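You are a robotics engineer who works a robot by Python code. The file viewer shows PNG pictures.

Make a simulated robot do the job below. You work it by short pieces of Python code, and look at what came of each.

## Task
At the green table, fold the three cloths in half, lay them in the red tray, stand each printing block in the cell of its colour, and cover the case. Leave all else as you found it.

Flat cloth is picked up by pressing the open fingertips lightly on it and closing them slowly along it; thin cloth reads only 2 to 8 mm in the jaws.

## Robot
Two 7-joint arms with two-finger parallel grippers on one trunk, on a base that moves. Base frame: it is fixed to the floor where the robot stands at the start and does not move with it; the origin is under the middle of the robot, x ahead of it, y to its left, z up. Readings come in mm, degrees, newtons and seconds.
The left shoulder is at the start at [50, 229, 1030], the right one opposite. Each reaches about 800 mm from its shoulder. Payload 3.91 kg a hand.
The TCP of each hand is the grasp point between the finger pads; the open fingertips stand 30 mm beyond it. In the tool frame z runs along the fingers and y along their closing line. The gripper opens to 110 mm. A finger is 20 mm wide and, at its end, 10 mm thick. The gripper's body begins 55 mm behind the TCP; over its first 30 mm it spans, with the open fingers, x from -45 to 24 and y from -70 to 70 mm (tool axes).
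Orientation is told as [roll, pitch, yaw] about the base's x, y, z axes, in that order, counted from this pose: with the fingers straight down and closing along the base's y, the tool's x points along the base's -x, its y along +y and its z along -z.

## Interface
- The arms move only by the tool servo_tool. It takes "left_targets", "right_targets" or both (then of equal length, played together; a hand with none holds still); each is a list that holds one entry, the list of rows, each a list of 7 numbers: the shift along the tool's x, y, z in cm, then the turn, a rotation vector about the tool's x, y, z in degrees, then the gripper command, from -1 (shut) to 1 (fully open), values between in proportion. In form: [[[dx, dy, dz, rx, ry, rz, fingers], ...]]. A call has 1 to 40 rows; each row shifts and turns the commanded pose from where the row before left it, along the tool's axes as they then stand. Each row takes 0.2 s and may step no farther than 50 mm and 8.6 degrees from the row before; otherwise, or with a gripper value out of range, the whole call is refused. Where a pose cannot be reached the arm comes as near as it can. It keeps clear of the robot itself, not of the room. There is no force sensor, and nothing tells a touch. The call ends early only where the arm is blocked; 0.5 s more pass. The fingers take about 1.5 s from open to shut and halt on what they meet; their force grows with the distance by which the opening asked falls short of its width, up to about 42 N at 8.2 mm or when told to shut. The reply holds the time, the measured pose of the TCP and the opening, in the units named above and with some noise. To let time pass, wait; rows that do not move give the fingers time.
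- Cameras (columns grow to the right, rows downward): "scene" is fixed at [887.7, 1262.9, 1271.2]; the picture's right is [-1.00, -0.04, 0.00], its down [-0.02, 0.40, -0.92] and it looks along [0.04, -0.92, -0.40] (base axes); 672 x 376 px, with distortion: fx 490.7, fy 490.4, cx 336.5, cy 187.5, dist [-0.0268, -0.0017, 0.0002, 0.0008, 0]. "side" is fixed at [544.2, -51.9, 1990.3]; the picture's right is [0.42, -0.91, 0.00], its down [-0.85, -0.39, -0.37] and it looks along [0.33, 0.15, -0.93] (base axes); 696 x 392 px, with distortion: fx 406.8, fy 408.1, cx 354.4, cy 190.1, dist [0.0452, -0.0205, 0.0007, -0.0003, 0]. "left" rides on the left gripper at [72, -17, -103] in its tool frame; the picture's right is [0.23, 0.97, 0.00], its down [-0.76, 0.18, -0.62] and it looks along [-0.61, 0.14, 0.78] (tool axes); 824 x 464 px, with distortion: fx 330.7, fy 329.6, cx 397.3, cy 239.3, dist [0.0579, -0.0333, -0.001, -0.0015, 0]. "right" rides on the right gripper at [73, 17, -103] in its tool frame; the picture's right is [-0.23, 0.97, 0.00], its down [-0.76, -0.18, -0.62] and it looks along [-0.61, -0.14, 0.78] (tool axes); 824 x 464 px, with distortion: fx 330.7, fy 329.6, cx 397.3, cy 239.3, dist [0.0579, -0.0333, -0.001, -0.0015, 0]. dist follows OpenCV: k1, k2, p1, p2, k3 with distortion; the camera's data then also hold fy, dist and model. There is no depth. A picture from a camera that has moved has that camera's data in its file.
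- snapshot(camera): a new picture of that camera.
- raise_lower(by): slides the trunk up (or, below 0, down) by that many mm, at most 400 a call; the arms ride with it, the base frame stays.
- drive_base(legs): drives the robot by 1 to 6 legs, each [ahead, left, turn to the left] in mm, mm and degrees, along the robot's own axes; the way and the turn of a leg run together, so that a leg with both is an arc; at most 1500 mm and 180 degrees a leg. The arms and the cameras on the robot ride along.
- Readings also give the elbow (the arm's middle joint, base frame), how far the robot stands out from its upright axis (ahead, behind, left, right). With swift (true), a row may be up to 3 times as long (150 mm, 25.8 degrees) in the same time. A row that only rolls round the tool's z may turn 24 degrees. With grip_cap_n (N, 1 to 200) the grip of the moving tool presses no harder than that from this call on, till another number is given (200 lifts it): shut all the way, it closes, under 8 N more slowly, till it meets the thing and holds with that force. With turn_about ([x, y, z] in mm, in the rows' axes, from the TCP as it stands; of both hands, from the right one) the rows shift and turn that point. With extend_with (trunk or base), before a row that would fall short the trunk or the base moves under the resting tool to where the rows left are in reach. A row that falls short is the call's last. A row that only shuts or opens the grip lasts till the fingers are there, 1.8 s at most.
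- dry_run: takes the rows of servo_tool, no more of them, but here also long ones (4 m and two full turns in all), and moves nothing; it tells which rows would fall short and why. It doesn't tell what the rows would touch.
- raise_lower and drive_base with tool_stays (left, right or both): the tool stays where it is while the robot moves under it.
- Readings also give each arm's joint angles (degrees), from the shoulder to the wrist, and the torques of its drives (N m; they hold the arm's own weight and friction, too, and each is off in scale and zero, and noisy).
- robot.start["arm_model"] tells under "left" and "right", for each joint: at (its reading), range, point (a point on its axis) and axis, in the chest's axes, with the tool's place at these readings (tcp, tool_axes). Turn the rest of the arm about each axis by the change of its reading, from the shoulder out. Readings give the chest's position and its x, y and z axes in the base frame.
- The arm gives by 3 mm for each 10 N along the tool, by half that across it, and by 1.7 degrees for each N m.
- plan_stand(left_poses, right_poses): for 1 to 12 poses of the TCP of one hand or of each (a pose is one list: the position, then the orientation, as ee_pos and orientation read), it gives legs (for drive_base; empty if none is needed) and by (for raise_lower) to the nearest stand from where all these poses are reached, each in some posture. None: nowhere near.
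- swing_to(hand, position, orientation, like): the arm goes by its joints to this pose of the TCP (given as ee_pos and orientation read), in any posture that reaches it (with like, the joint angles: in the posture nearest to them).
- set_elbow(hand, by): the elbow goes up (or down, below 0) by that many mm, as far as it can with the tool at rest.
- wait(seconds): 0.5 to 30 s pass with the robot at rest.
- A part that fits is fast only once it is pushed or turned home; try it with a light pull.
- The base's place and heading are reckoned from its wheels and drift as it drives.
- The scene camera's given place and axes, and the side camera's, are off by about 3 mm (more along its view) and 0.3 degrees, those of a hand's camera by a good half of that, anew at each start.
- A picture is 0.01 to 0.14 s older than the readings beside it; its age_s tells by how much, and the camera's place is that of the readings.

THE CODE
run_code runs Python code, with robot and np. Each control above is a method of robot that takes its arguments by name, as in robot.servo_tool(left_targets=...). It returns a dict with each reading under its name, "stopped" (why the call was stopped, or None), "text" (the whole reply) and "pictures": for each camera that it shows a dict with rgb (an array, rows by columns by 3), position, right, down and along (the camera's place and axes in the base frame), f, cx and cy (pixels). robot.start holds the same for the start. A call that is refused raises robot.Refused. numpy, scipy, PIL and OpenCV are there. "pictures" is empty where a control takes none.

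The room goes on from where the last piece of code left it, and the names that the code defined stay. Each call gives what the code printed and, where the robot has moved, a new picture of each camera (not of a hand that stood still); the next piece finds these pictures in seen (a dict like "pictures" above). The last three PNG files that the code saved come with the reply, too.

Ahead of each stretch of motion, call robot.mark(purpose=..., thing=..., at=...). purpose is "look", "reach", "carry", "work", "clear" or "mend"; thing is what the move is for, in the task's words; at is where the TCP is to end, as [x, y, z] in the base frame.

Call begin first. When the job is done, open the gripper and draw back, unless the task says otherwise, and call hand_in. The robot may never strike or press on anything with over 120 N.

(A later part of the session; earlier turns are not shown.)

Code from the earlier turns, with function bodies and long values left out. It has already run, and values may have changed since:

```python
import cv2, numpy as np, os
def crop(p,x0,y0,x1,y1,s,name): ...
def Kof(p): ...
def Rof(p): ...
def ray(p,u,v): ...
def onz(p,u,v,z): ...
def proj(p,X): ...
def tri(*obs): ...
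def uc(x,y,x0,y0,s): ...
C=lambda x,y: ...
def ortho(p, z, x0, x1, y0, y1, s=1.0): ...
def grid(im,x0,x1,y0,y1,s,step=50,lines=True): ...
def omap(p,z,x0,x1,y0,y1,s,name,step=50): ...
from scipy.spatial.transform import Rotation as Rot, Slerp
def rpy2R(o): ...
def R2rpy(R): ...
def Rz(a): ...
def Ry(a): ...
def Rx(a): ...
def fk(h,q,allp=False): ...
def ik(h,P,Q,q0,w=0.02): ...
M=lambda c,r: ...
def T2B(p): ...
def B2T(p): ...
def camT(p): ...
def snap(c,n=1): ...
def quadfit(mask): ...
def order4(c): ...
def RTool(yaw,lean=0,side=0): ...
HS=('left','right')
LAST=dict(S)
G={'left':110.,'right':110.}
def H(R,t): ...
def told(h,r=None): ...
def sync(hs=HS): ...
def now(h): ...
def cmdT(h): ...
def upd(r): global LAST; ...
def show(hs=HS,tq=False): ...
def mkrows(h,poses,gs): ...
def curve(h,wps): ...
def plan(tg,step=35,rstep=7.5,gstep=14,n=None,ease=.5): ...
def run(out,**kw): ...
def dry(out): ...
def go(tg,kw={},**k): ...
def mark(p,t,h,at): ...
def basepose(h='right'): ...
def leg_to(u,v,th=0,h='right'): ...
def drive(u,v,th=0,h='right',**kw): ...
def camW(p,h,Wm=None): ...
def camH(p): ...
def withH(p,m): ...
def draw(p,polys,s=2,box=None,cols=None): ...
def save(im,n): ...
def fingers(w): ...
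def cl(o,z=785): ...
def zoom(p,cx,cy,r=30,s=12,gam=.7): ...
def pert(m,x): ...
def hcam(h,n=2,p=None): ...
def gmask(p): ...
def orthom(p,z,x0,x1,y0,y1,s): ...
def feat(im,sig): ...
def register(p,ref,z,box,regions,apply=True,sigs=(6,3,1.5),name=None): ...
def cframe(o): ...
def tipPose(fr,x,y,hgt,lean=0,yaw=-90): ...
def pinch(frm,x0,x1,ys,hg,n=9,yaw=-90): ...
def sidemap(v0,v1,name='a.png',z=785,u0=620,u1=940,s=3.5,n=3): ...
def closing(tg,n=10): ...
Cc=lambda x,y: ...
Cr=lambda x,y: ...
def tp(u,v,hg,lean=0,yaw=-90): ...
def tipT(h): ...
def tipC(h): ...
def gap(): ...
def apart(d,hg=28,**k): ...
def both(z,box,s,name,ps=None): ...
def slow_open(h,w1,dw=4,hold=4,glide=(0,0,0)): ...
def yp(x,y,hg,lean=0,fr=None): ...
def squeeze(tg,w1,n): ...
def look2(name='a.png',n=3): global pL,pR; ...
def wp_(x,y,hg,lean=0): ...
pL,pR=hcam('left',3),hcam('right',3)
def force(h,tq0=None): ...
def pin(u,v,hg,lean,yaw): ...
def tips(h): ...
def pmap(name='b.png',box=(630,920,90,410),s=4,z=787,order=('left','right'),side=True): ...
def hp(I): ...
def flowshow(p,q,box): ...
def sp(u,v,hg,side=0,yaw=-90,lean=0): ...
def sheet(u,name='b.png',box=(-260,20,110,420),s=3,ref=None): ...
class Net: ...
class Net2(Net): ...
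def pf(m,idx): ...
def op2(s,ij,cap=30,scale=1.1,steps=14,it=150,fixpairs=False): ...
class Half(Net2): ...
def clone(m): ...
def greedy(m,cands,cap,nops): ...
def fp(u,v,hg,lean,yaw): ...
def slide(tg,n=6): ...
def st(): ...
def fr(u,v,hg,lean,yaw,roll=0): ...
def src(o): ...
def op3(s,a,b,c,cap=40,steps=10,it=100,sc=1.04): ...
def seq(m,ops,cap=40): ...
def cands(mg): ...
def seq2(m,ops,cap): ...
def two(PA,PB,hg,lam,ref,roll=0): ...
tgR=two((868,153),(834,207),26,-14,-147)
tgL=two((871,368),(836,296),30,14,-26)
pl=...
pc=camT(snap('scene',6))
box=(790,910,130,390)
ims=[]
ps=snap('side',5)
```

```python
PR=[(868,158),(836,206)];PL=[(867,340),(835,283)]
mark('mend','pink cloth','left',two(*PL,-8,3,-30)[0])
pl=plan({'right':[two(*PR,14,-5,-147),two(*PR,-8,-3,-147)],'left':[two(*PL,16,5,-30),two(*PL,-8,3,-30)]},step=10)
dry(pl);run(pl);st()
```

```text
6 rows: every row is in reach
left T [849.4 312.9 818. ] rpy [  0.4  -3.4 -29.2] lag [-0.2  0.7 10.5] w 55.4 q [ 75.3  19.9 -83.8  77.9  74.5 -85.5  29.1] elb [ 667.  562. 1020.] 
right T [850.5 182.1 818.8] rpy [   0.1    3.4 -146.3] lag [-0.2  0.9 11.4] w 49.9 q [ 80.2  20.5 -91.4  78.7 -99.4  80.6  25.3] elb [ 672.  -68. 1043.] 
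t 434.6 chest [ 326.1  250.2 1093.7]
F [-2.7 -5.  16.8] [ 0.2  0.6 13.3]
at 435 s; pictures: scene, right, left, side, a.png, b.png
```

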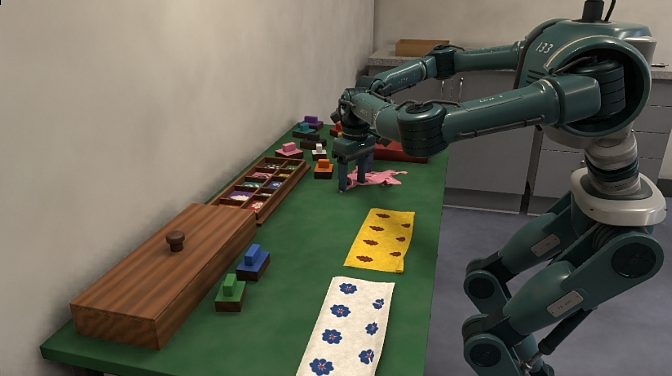

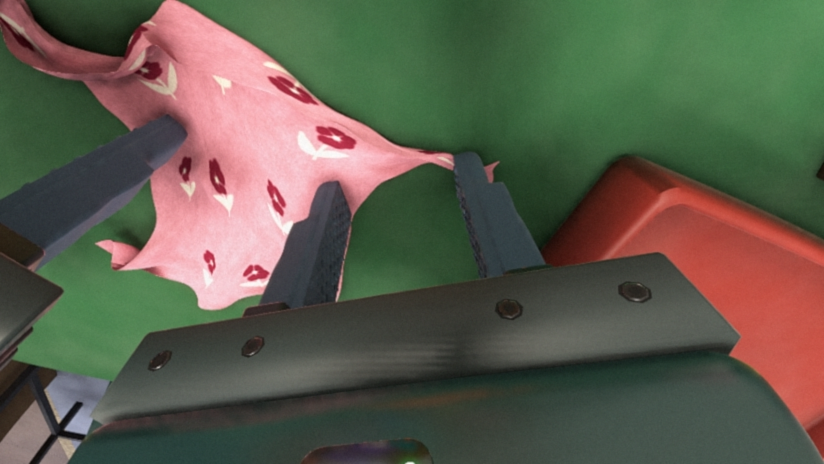

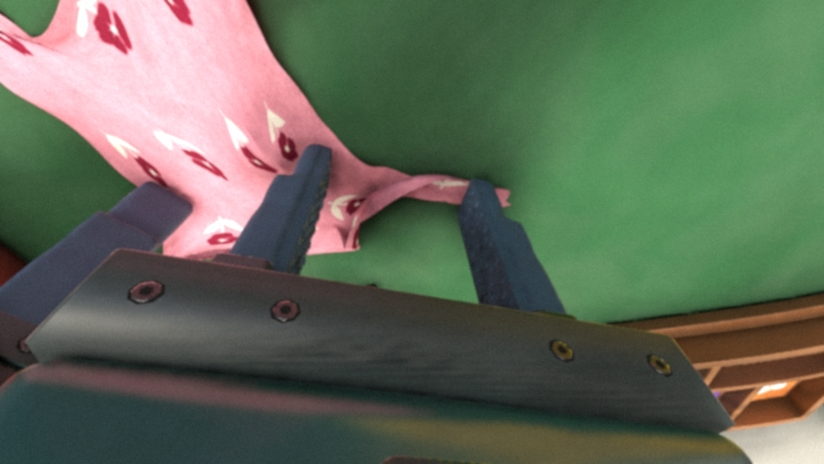

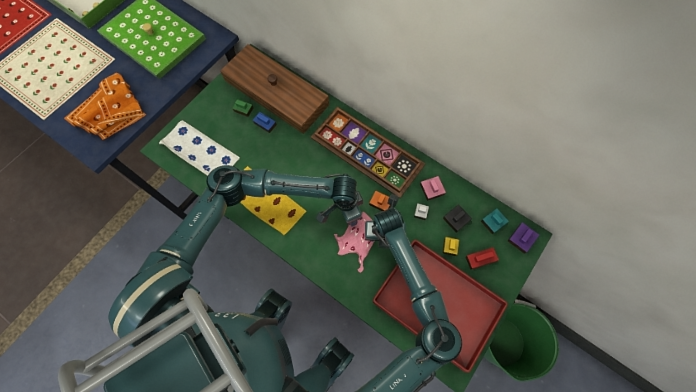

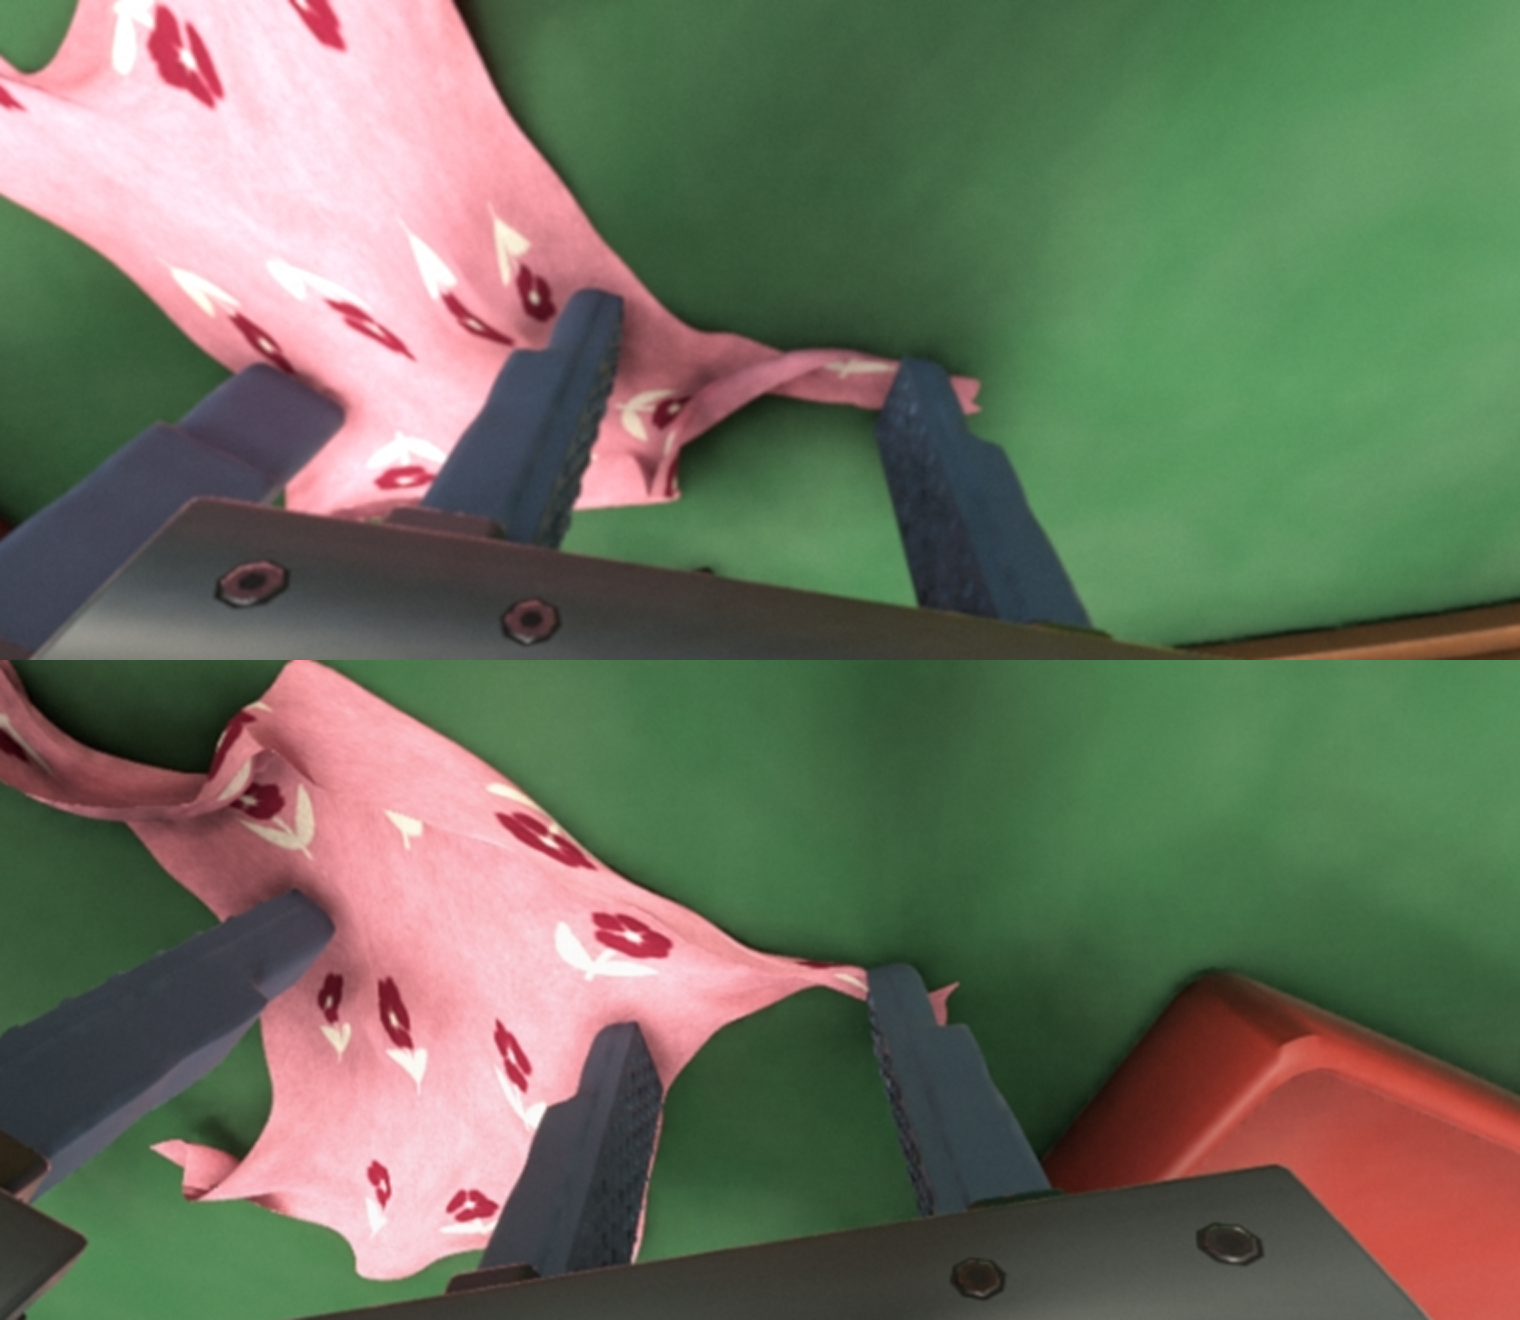

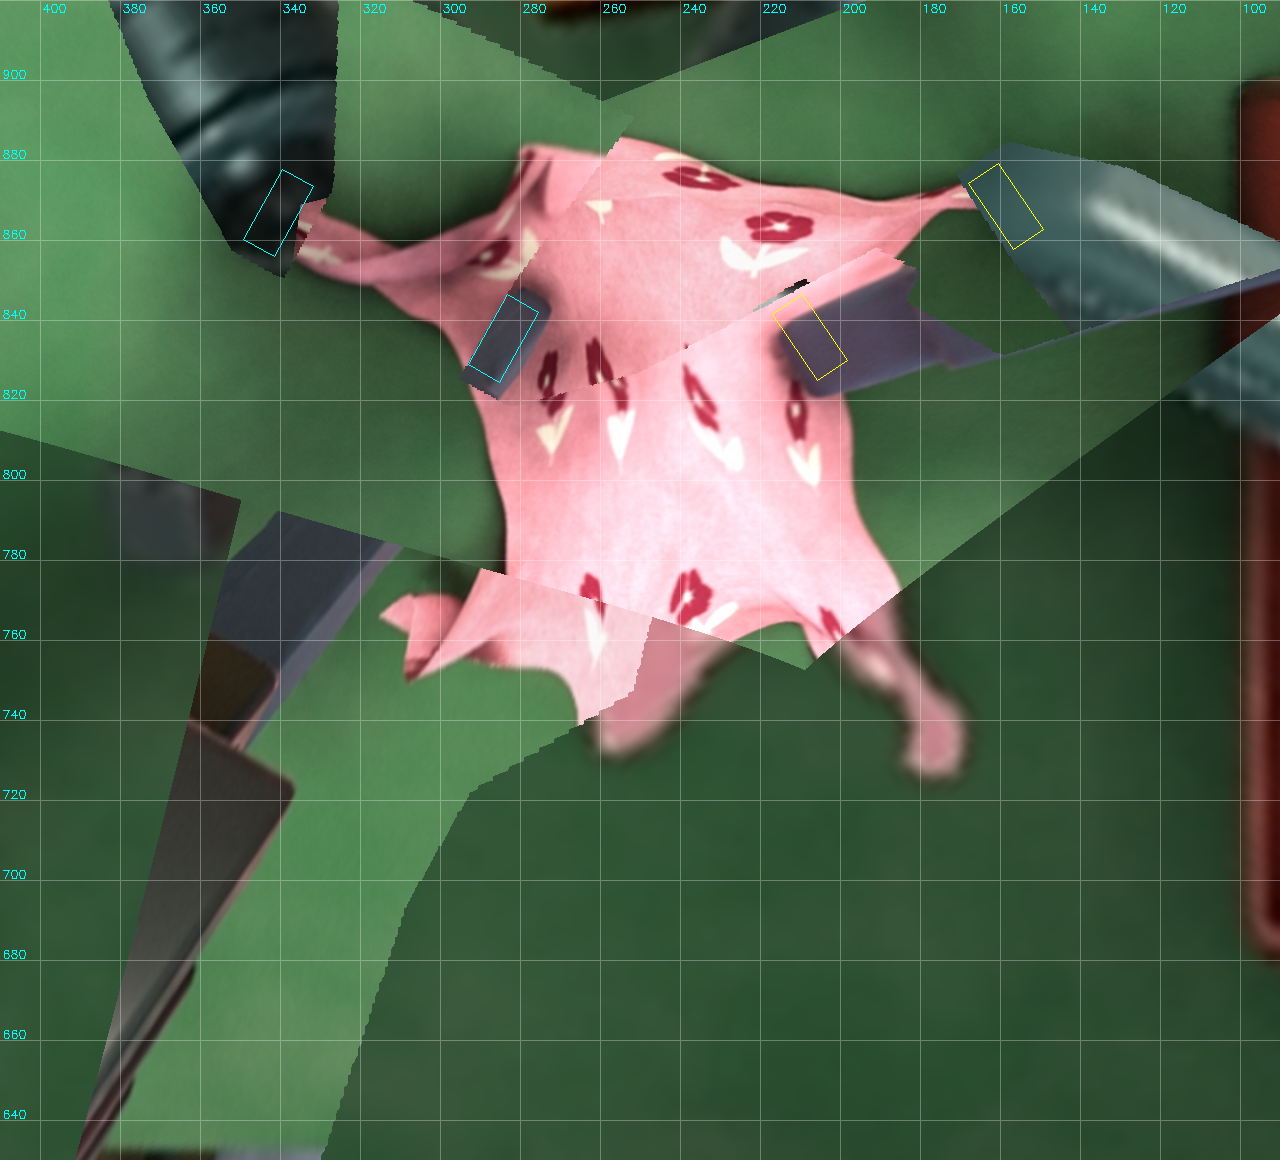

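```python
CUR={'right':[np.array(PR,float),-8,-3,-147,0.],'left':[np.array(PL,float),-8,3,-30,0.]}
def spread(tg,n=7):
    """tg: hand -> (points, hg, lam, roll); the fingertips slide in straight lines"""
    out={}
    for h,(P,hg,lam,roll) in tg.items():
        P0,h0,l0,ref,r0=CUR[h];P=np.array(P,float);Ms=[];gs=[]
        for i,t in enumerate(np.arange(1,n+1)/n):
            Q=P0+(P-P0)*t;d=Q[1]-Q[0];psi=np.degrees(np.arctan2(-d[0],d[1]));ref=ref+(psi-ref+90)%180-90
            p,R,w=two(*Q,h0+(hg-h0)*t+.02*(-1)**i,l0+(lam-l0)*t,ref,r0+(roll-r0)*t);Ms.append(H(R,p));gs.append(w)
        rows,end=mkrows(h,Ms,np.array(gs));out[h]=(rows,end,gs[-1]);CUR[h]=[P,hg,lam,ref,roll]
    return run(out)
def pins():
    for h in HS: print(h,[q.mean(0)[:2].round(0) for q in tips(h)])
mark('mend','pink cloth','left',two((868,360),(810,318),-10,3,-50)[0])
spread({'right':([(868,157),(812,183)],-10,-3,0),'left':([(868,360),(810,318)],-10,3,0)},7);pins();st()
```

```text
left [array([810., 312.]), array([868., 352.])]
right [array([815., 190.]), array([871., 164.])]
left T [837.7 333.5 817.5] rpy [  0.9  -4.3 -55.1] lag [-0.3 -6.8 12. ] w 61.9 q [ 75.1  25.4 -84.2  84.1  75.6 -83.8   4.1] elb [ 658.  590. 1021.] 
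right T [842.2 175.  818.7] rpy [   0.1    4.5 -115.3] lag [ 2.8  6.4 13.2] w 52.9 q [ 80.4  23.4 -91.7  81.8 -97.4  78.9  -5.7] elb [ 668.  -84. 1044.] 
t 436.9 chest [ 326.9  250.  1093.6]
F [ 7.1 10.4 13.6] [  0.3 -11.3  14.1]
at 437 s; pictures: scene, right, left, side, a.png, b.png
```

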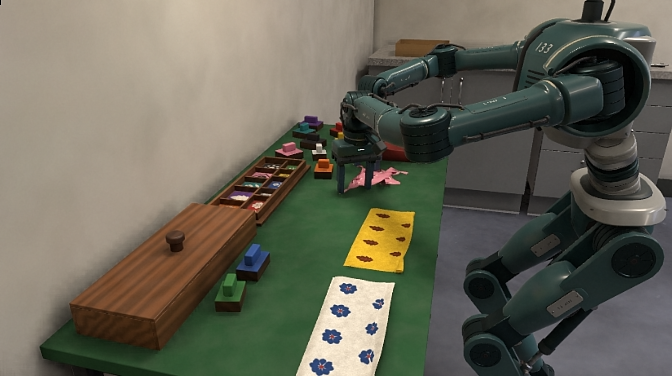

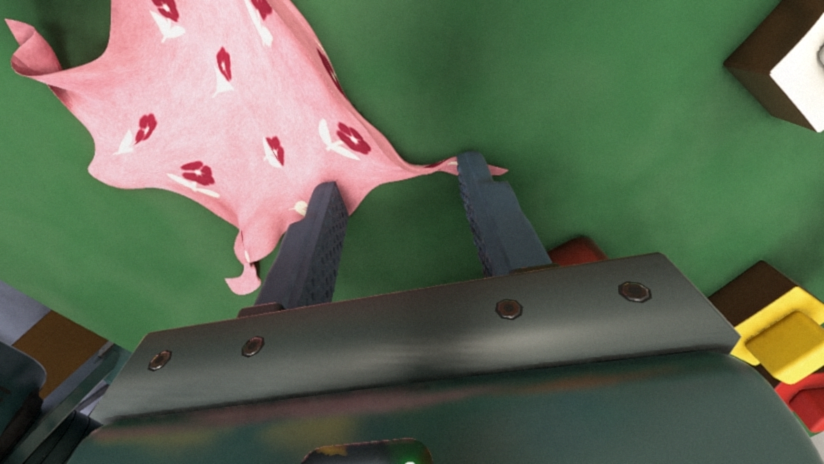

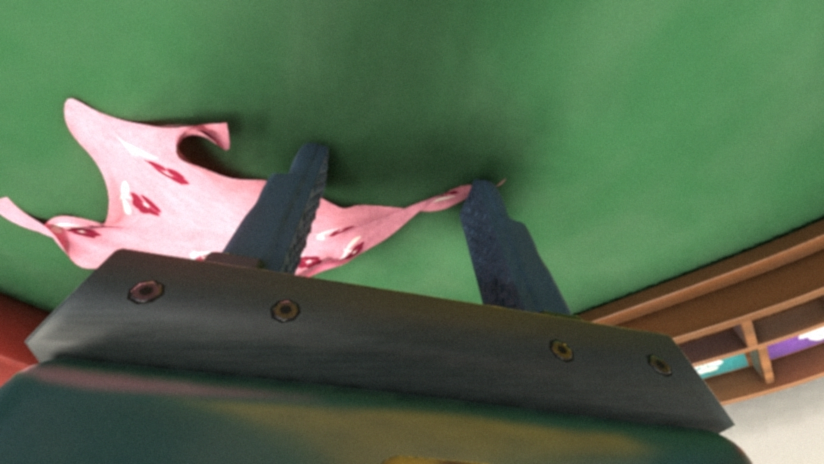

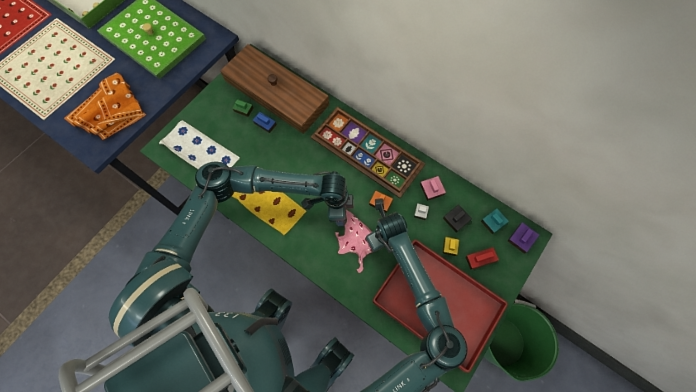

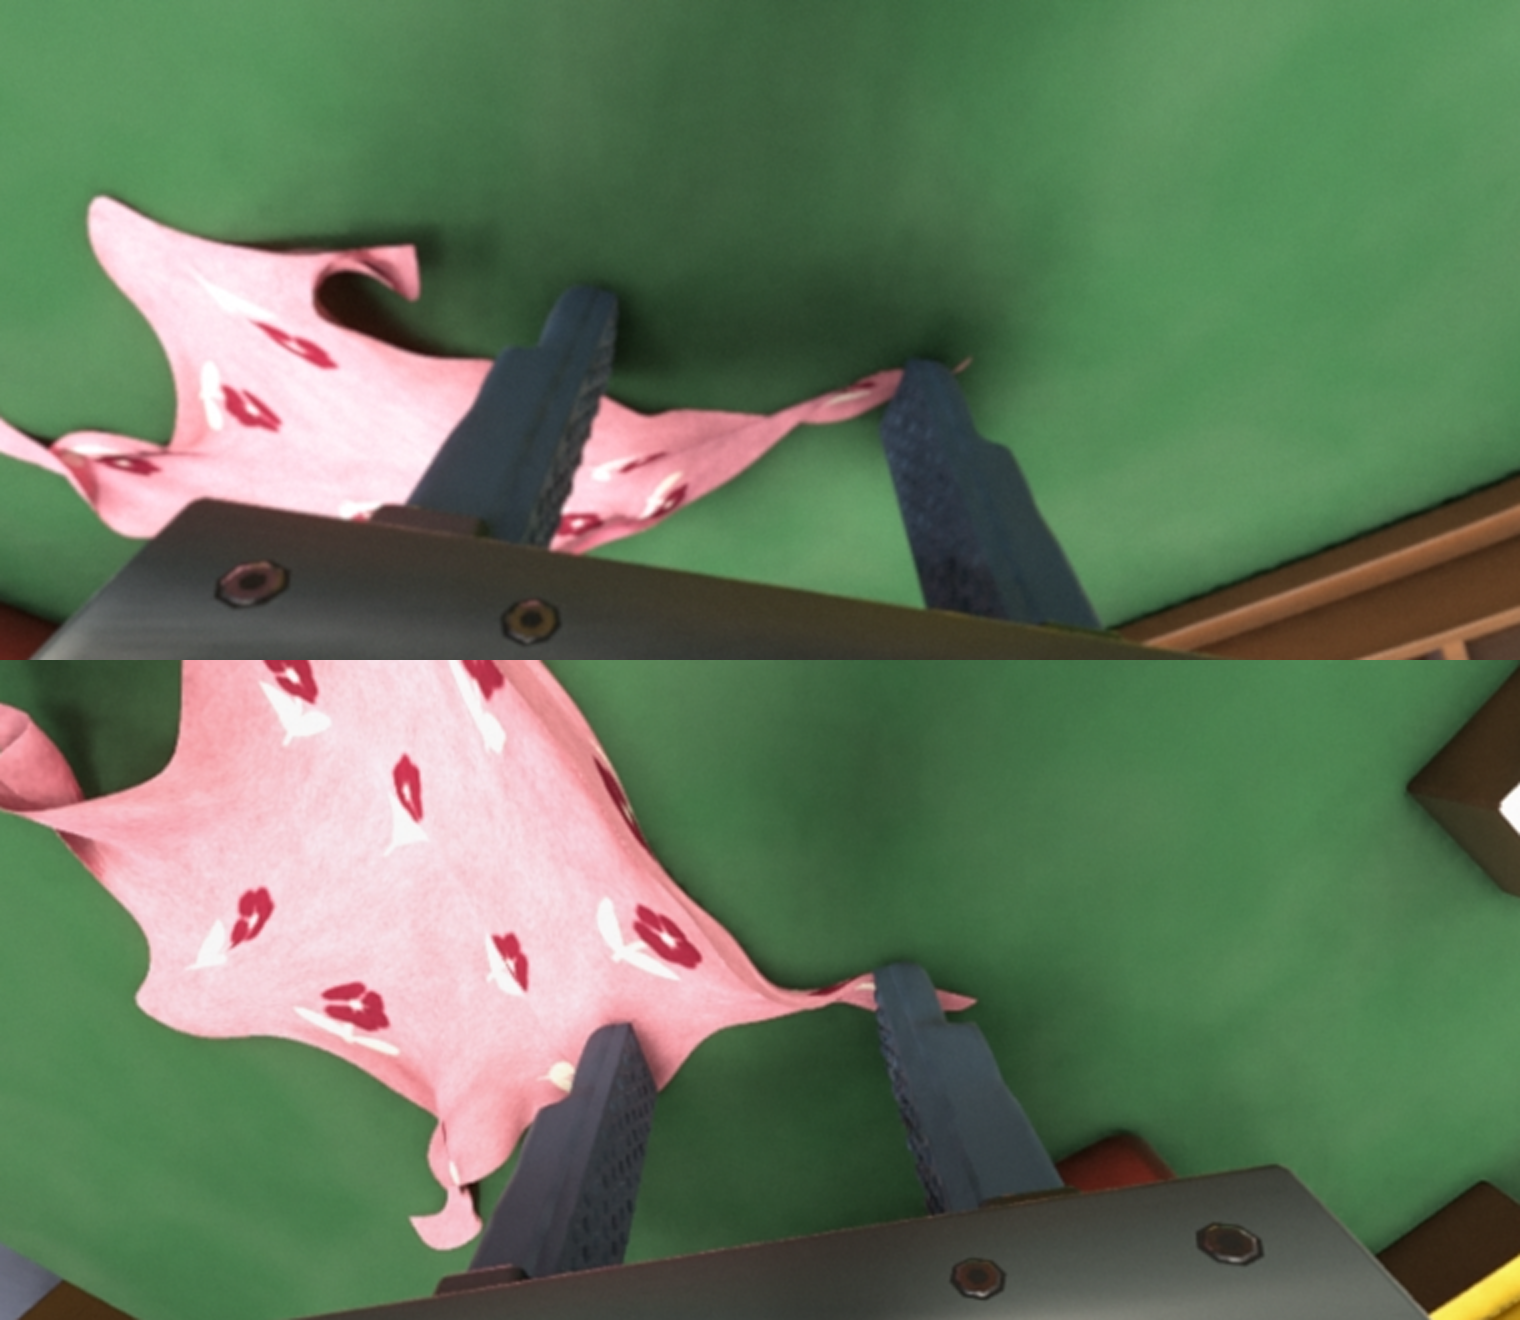

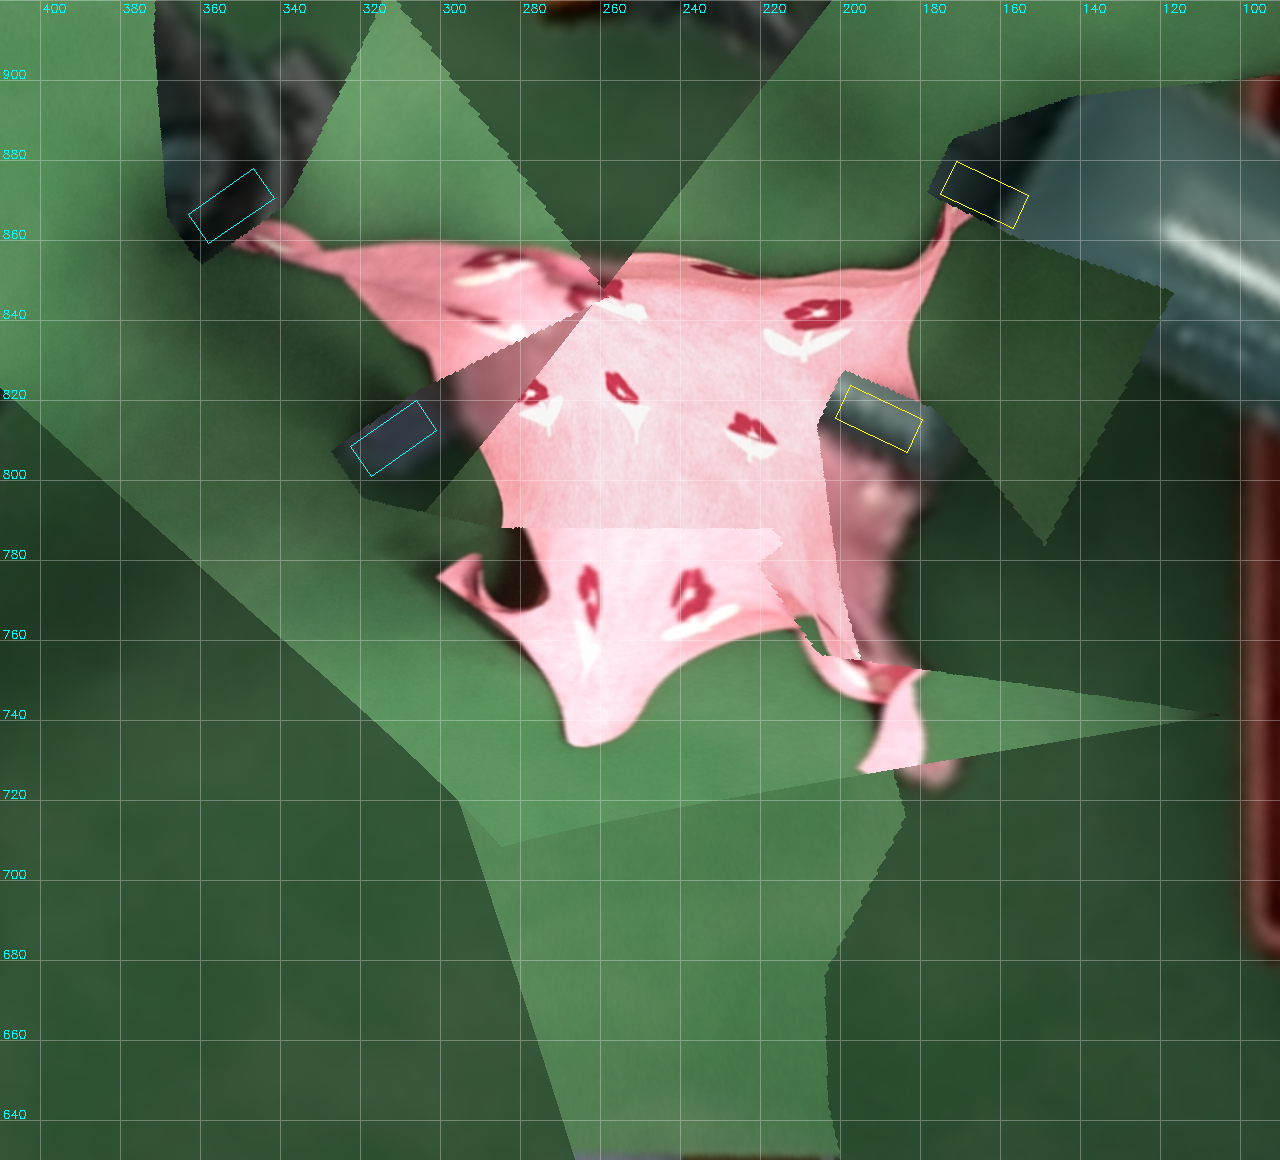

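```python
def bal():
    for h in HS:
        m=now(h)[:3,:3];c=cmdT(h)[:3,:3];r=np.degrees(Rot.from_matrix(c.T@m).as_rotvec());lag=now(h)[:3,3]-cmdT(h)[:3,3]
        print(h,'+y finger higher than told to by deg %.2f'%np.degrees(np.arcsin(m[2,1])-np.arcsin(c[2,1])),'true roll %.2f'%np.degrees(np.arcsin(m[2,1])),'lag',lag,'w',LAST[h+'_width'],round(G[h],1))
PL=[(861,341),(823,287)]
go({'left':[two((868,353),(810,313),15,4,-55),two(*PL,18,3,-35,1.6)]},step=14)
bal();look2('a.png');pmap('b.png',order=('right','left'))
```

```text
left +y finger higher than told to by deg 0.10 true roll 1.70 lag [-0.1  0.6  0. ] w 57.5 57.5
right +y finger higher than told to by deg 0.00 true roll 0.00 lag [ 3.   6.5 13.2] w 52.9 53.2
at 440 s; pictures: scene, left, side, a.png, b.png
```

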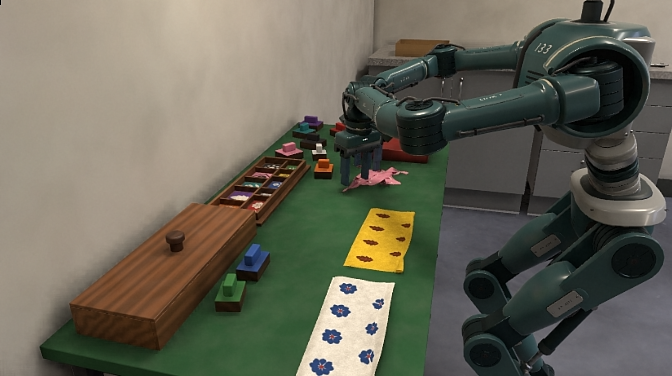

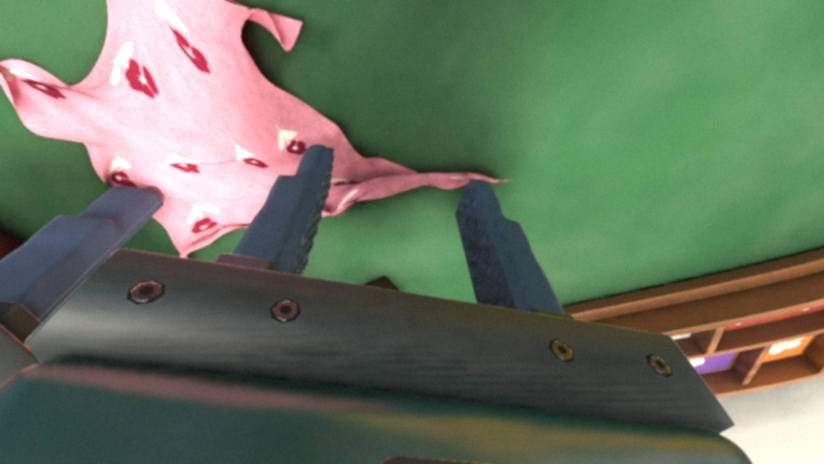

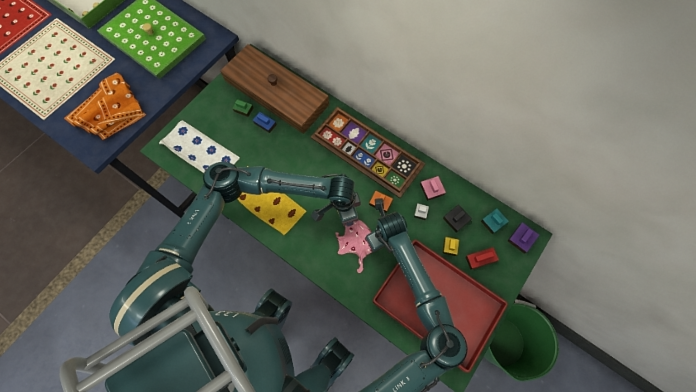

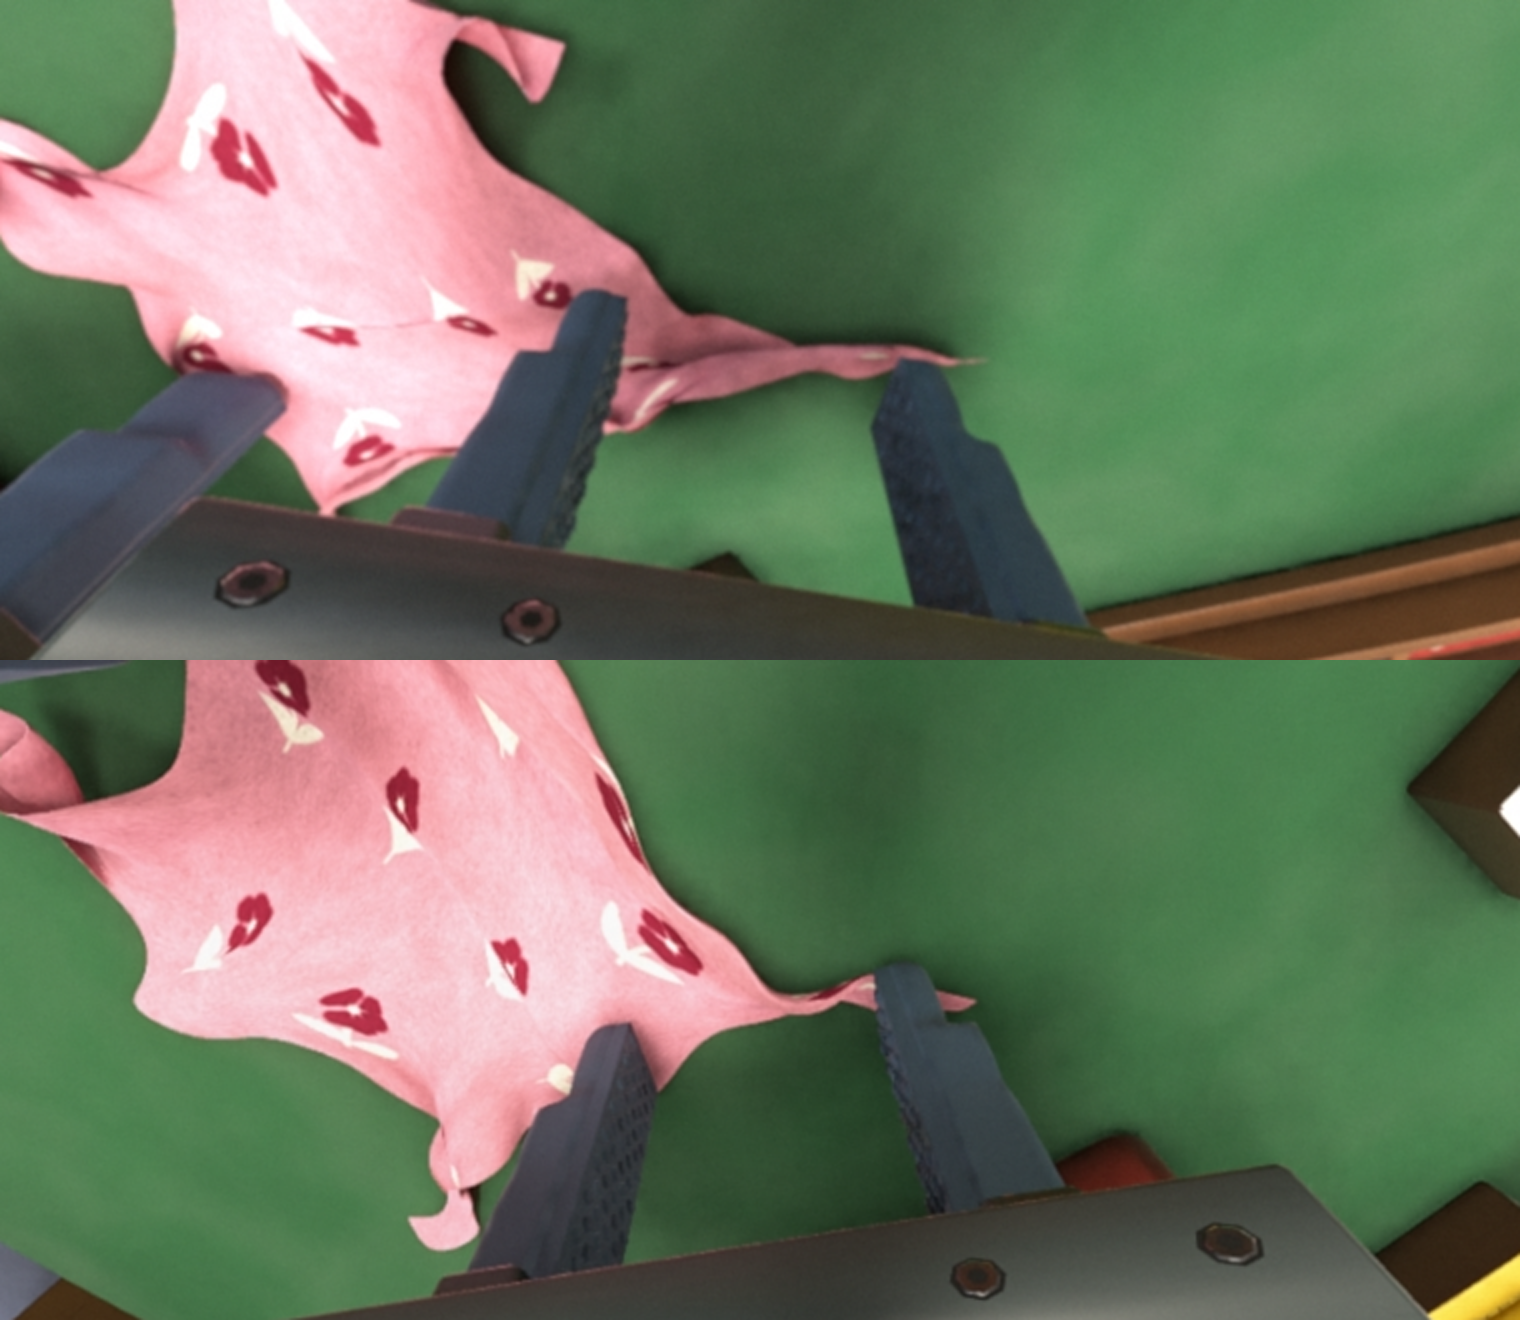

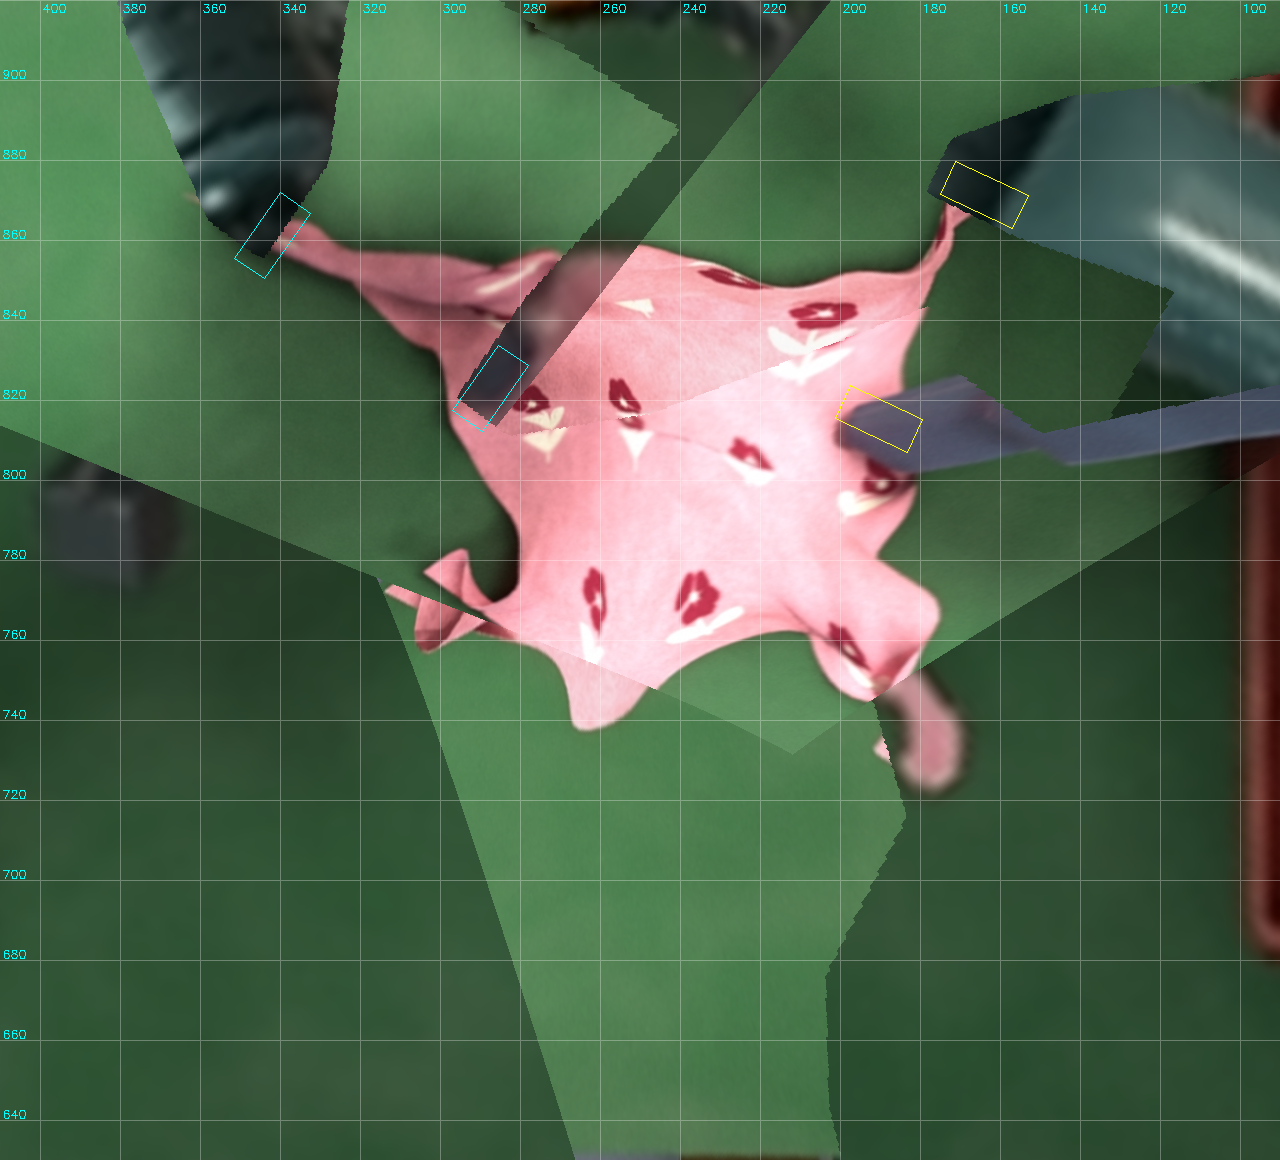

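```python
PL=[(860,342),(823,287)]
go({'left':[two(*PL,8,3,-35,1.6),two(*PL,-12,3,-35,1.6)]},step=9);CUR['left']=[np.array(PL,float),-12,3,-35,1.6]
bal();pins();look2('a.png')
```

```text
left +y finger higher than told to by deg -1.10 true roll 0.50 lag [ 0.3  1.6 14.2] w 57.0 57.8
right +y finger higher than told to by deg 0.10 true roll 0.10 lag [ 2.8  6.5 13.2] w 52.9 53.2
left [array([823., 288.]), array([860., 343.])]
right [array([815., 190.]), array([871., 164.])]
at 441 s; pictures: scene, left, side, a.png
```

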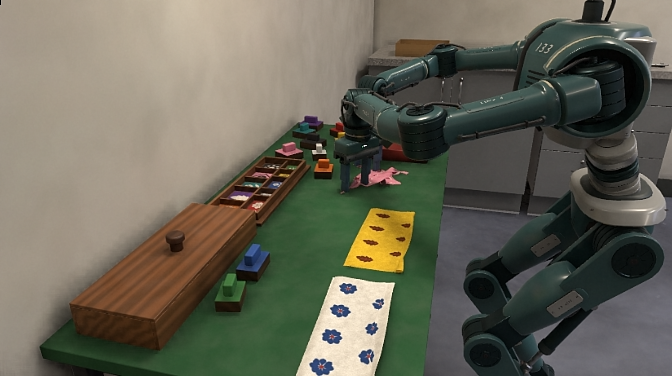

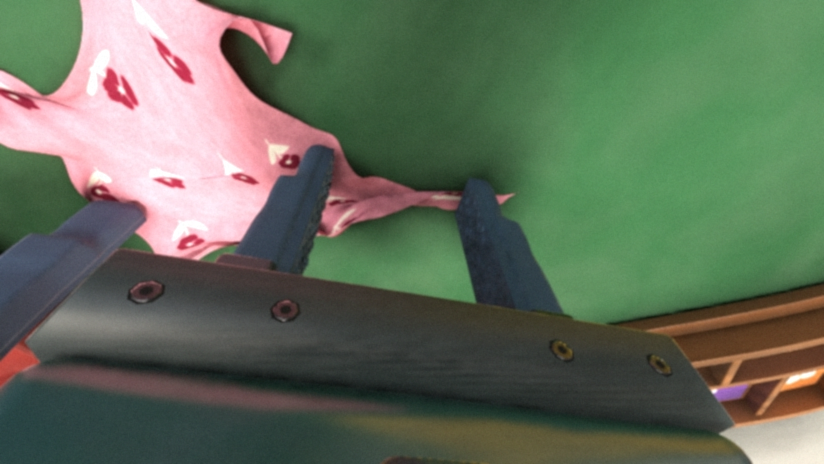

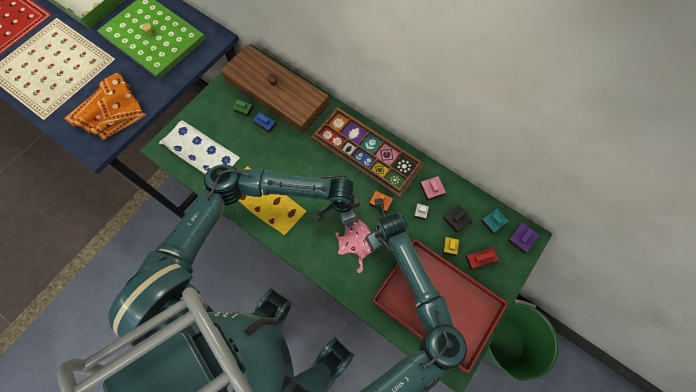

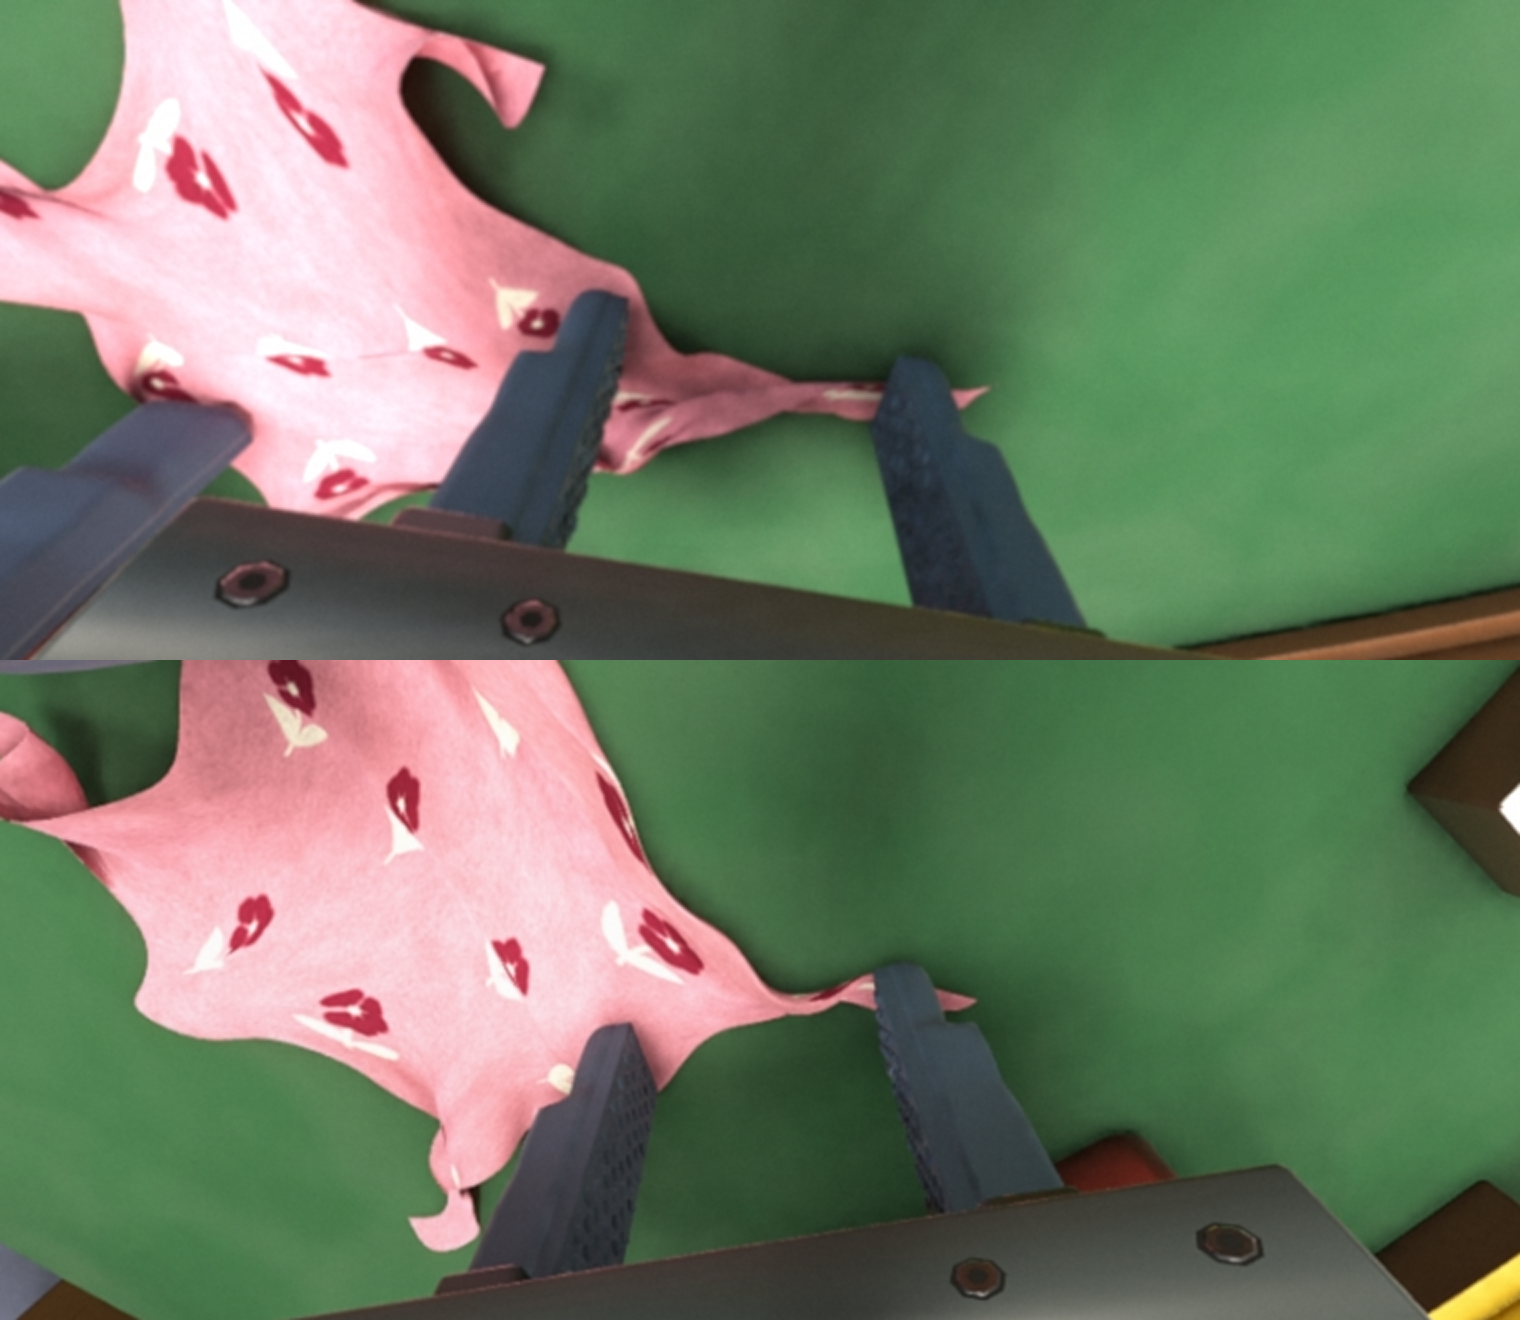

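```python
spread({'left':(PL,-14,3,1.0),'right':([(868,157),(812,183)],-13,-3,.2)},1)
spread({'right':([(868,146),(790,166)],-14,-3,.2),'left':([(864,366),(798,322)],-14,3,1.0)},7);bal();pins();look2('a.png');pmap('b.png',order=('right','left'))
```

```text
left +y finger higher than told to by deg -1.00 true roll -0.00 lag [ 4.5 -9.5 16.1] w 71.1 70.8
right +y finger higher than told to by deg -0.20 true roll 0.00 lag [ 4.8  8.3 17.2] w 70.6 72.0
left [array([803., 310.]), array([869., 356.])]
right [array([796., 176.]), array([872., 155.])]
at 443 s; pictures: scene, right, left, side, a.png, b.png
```

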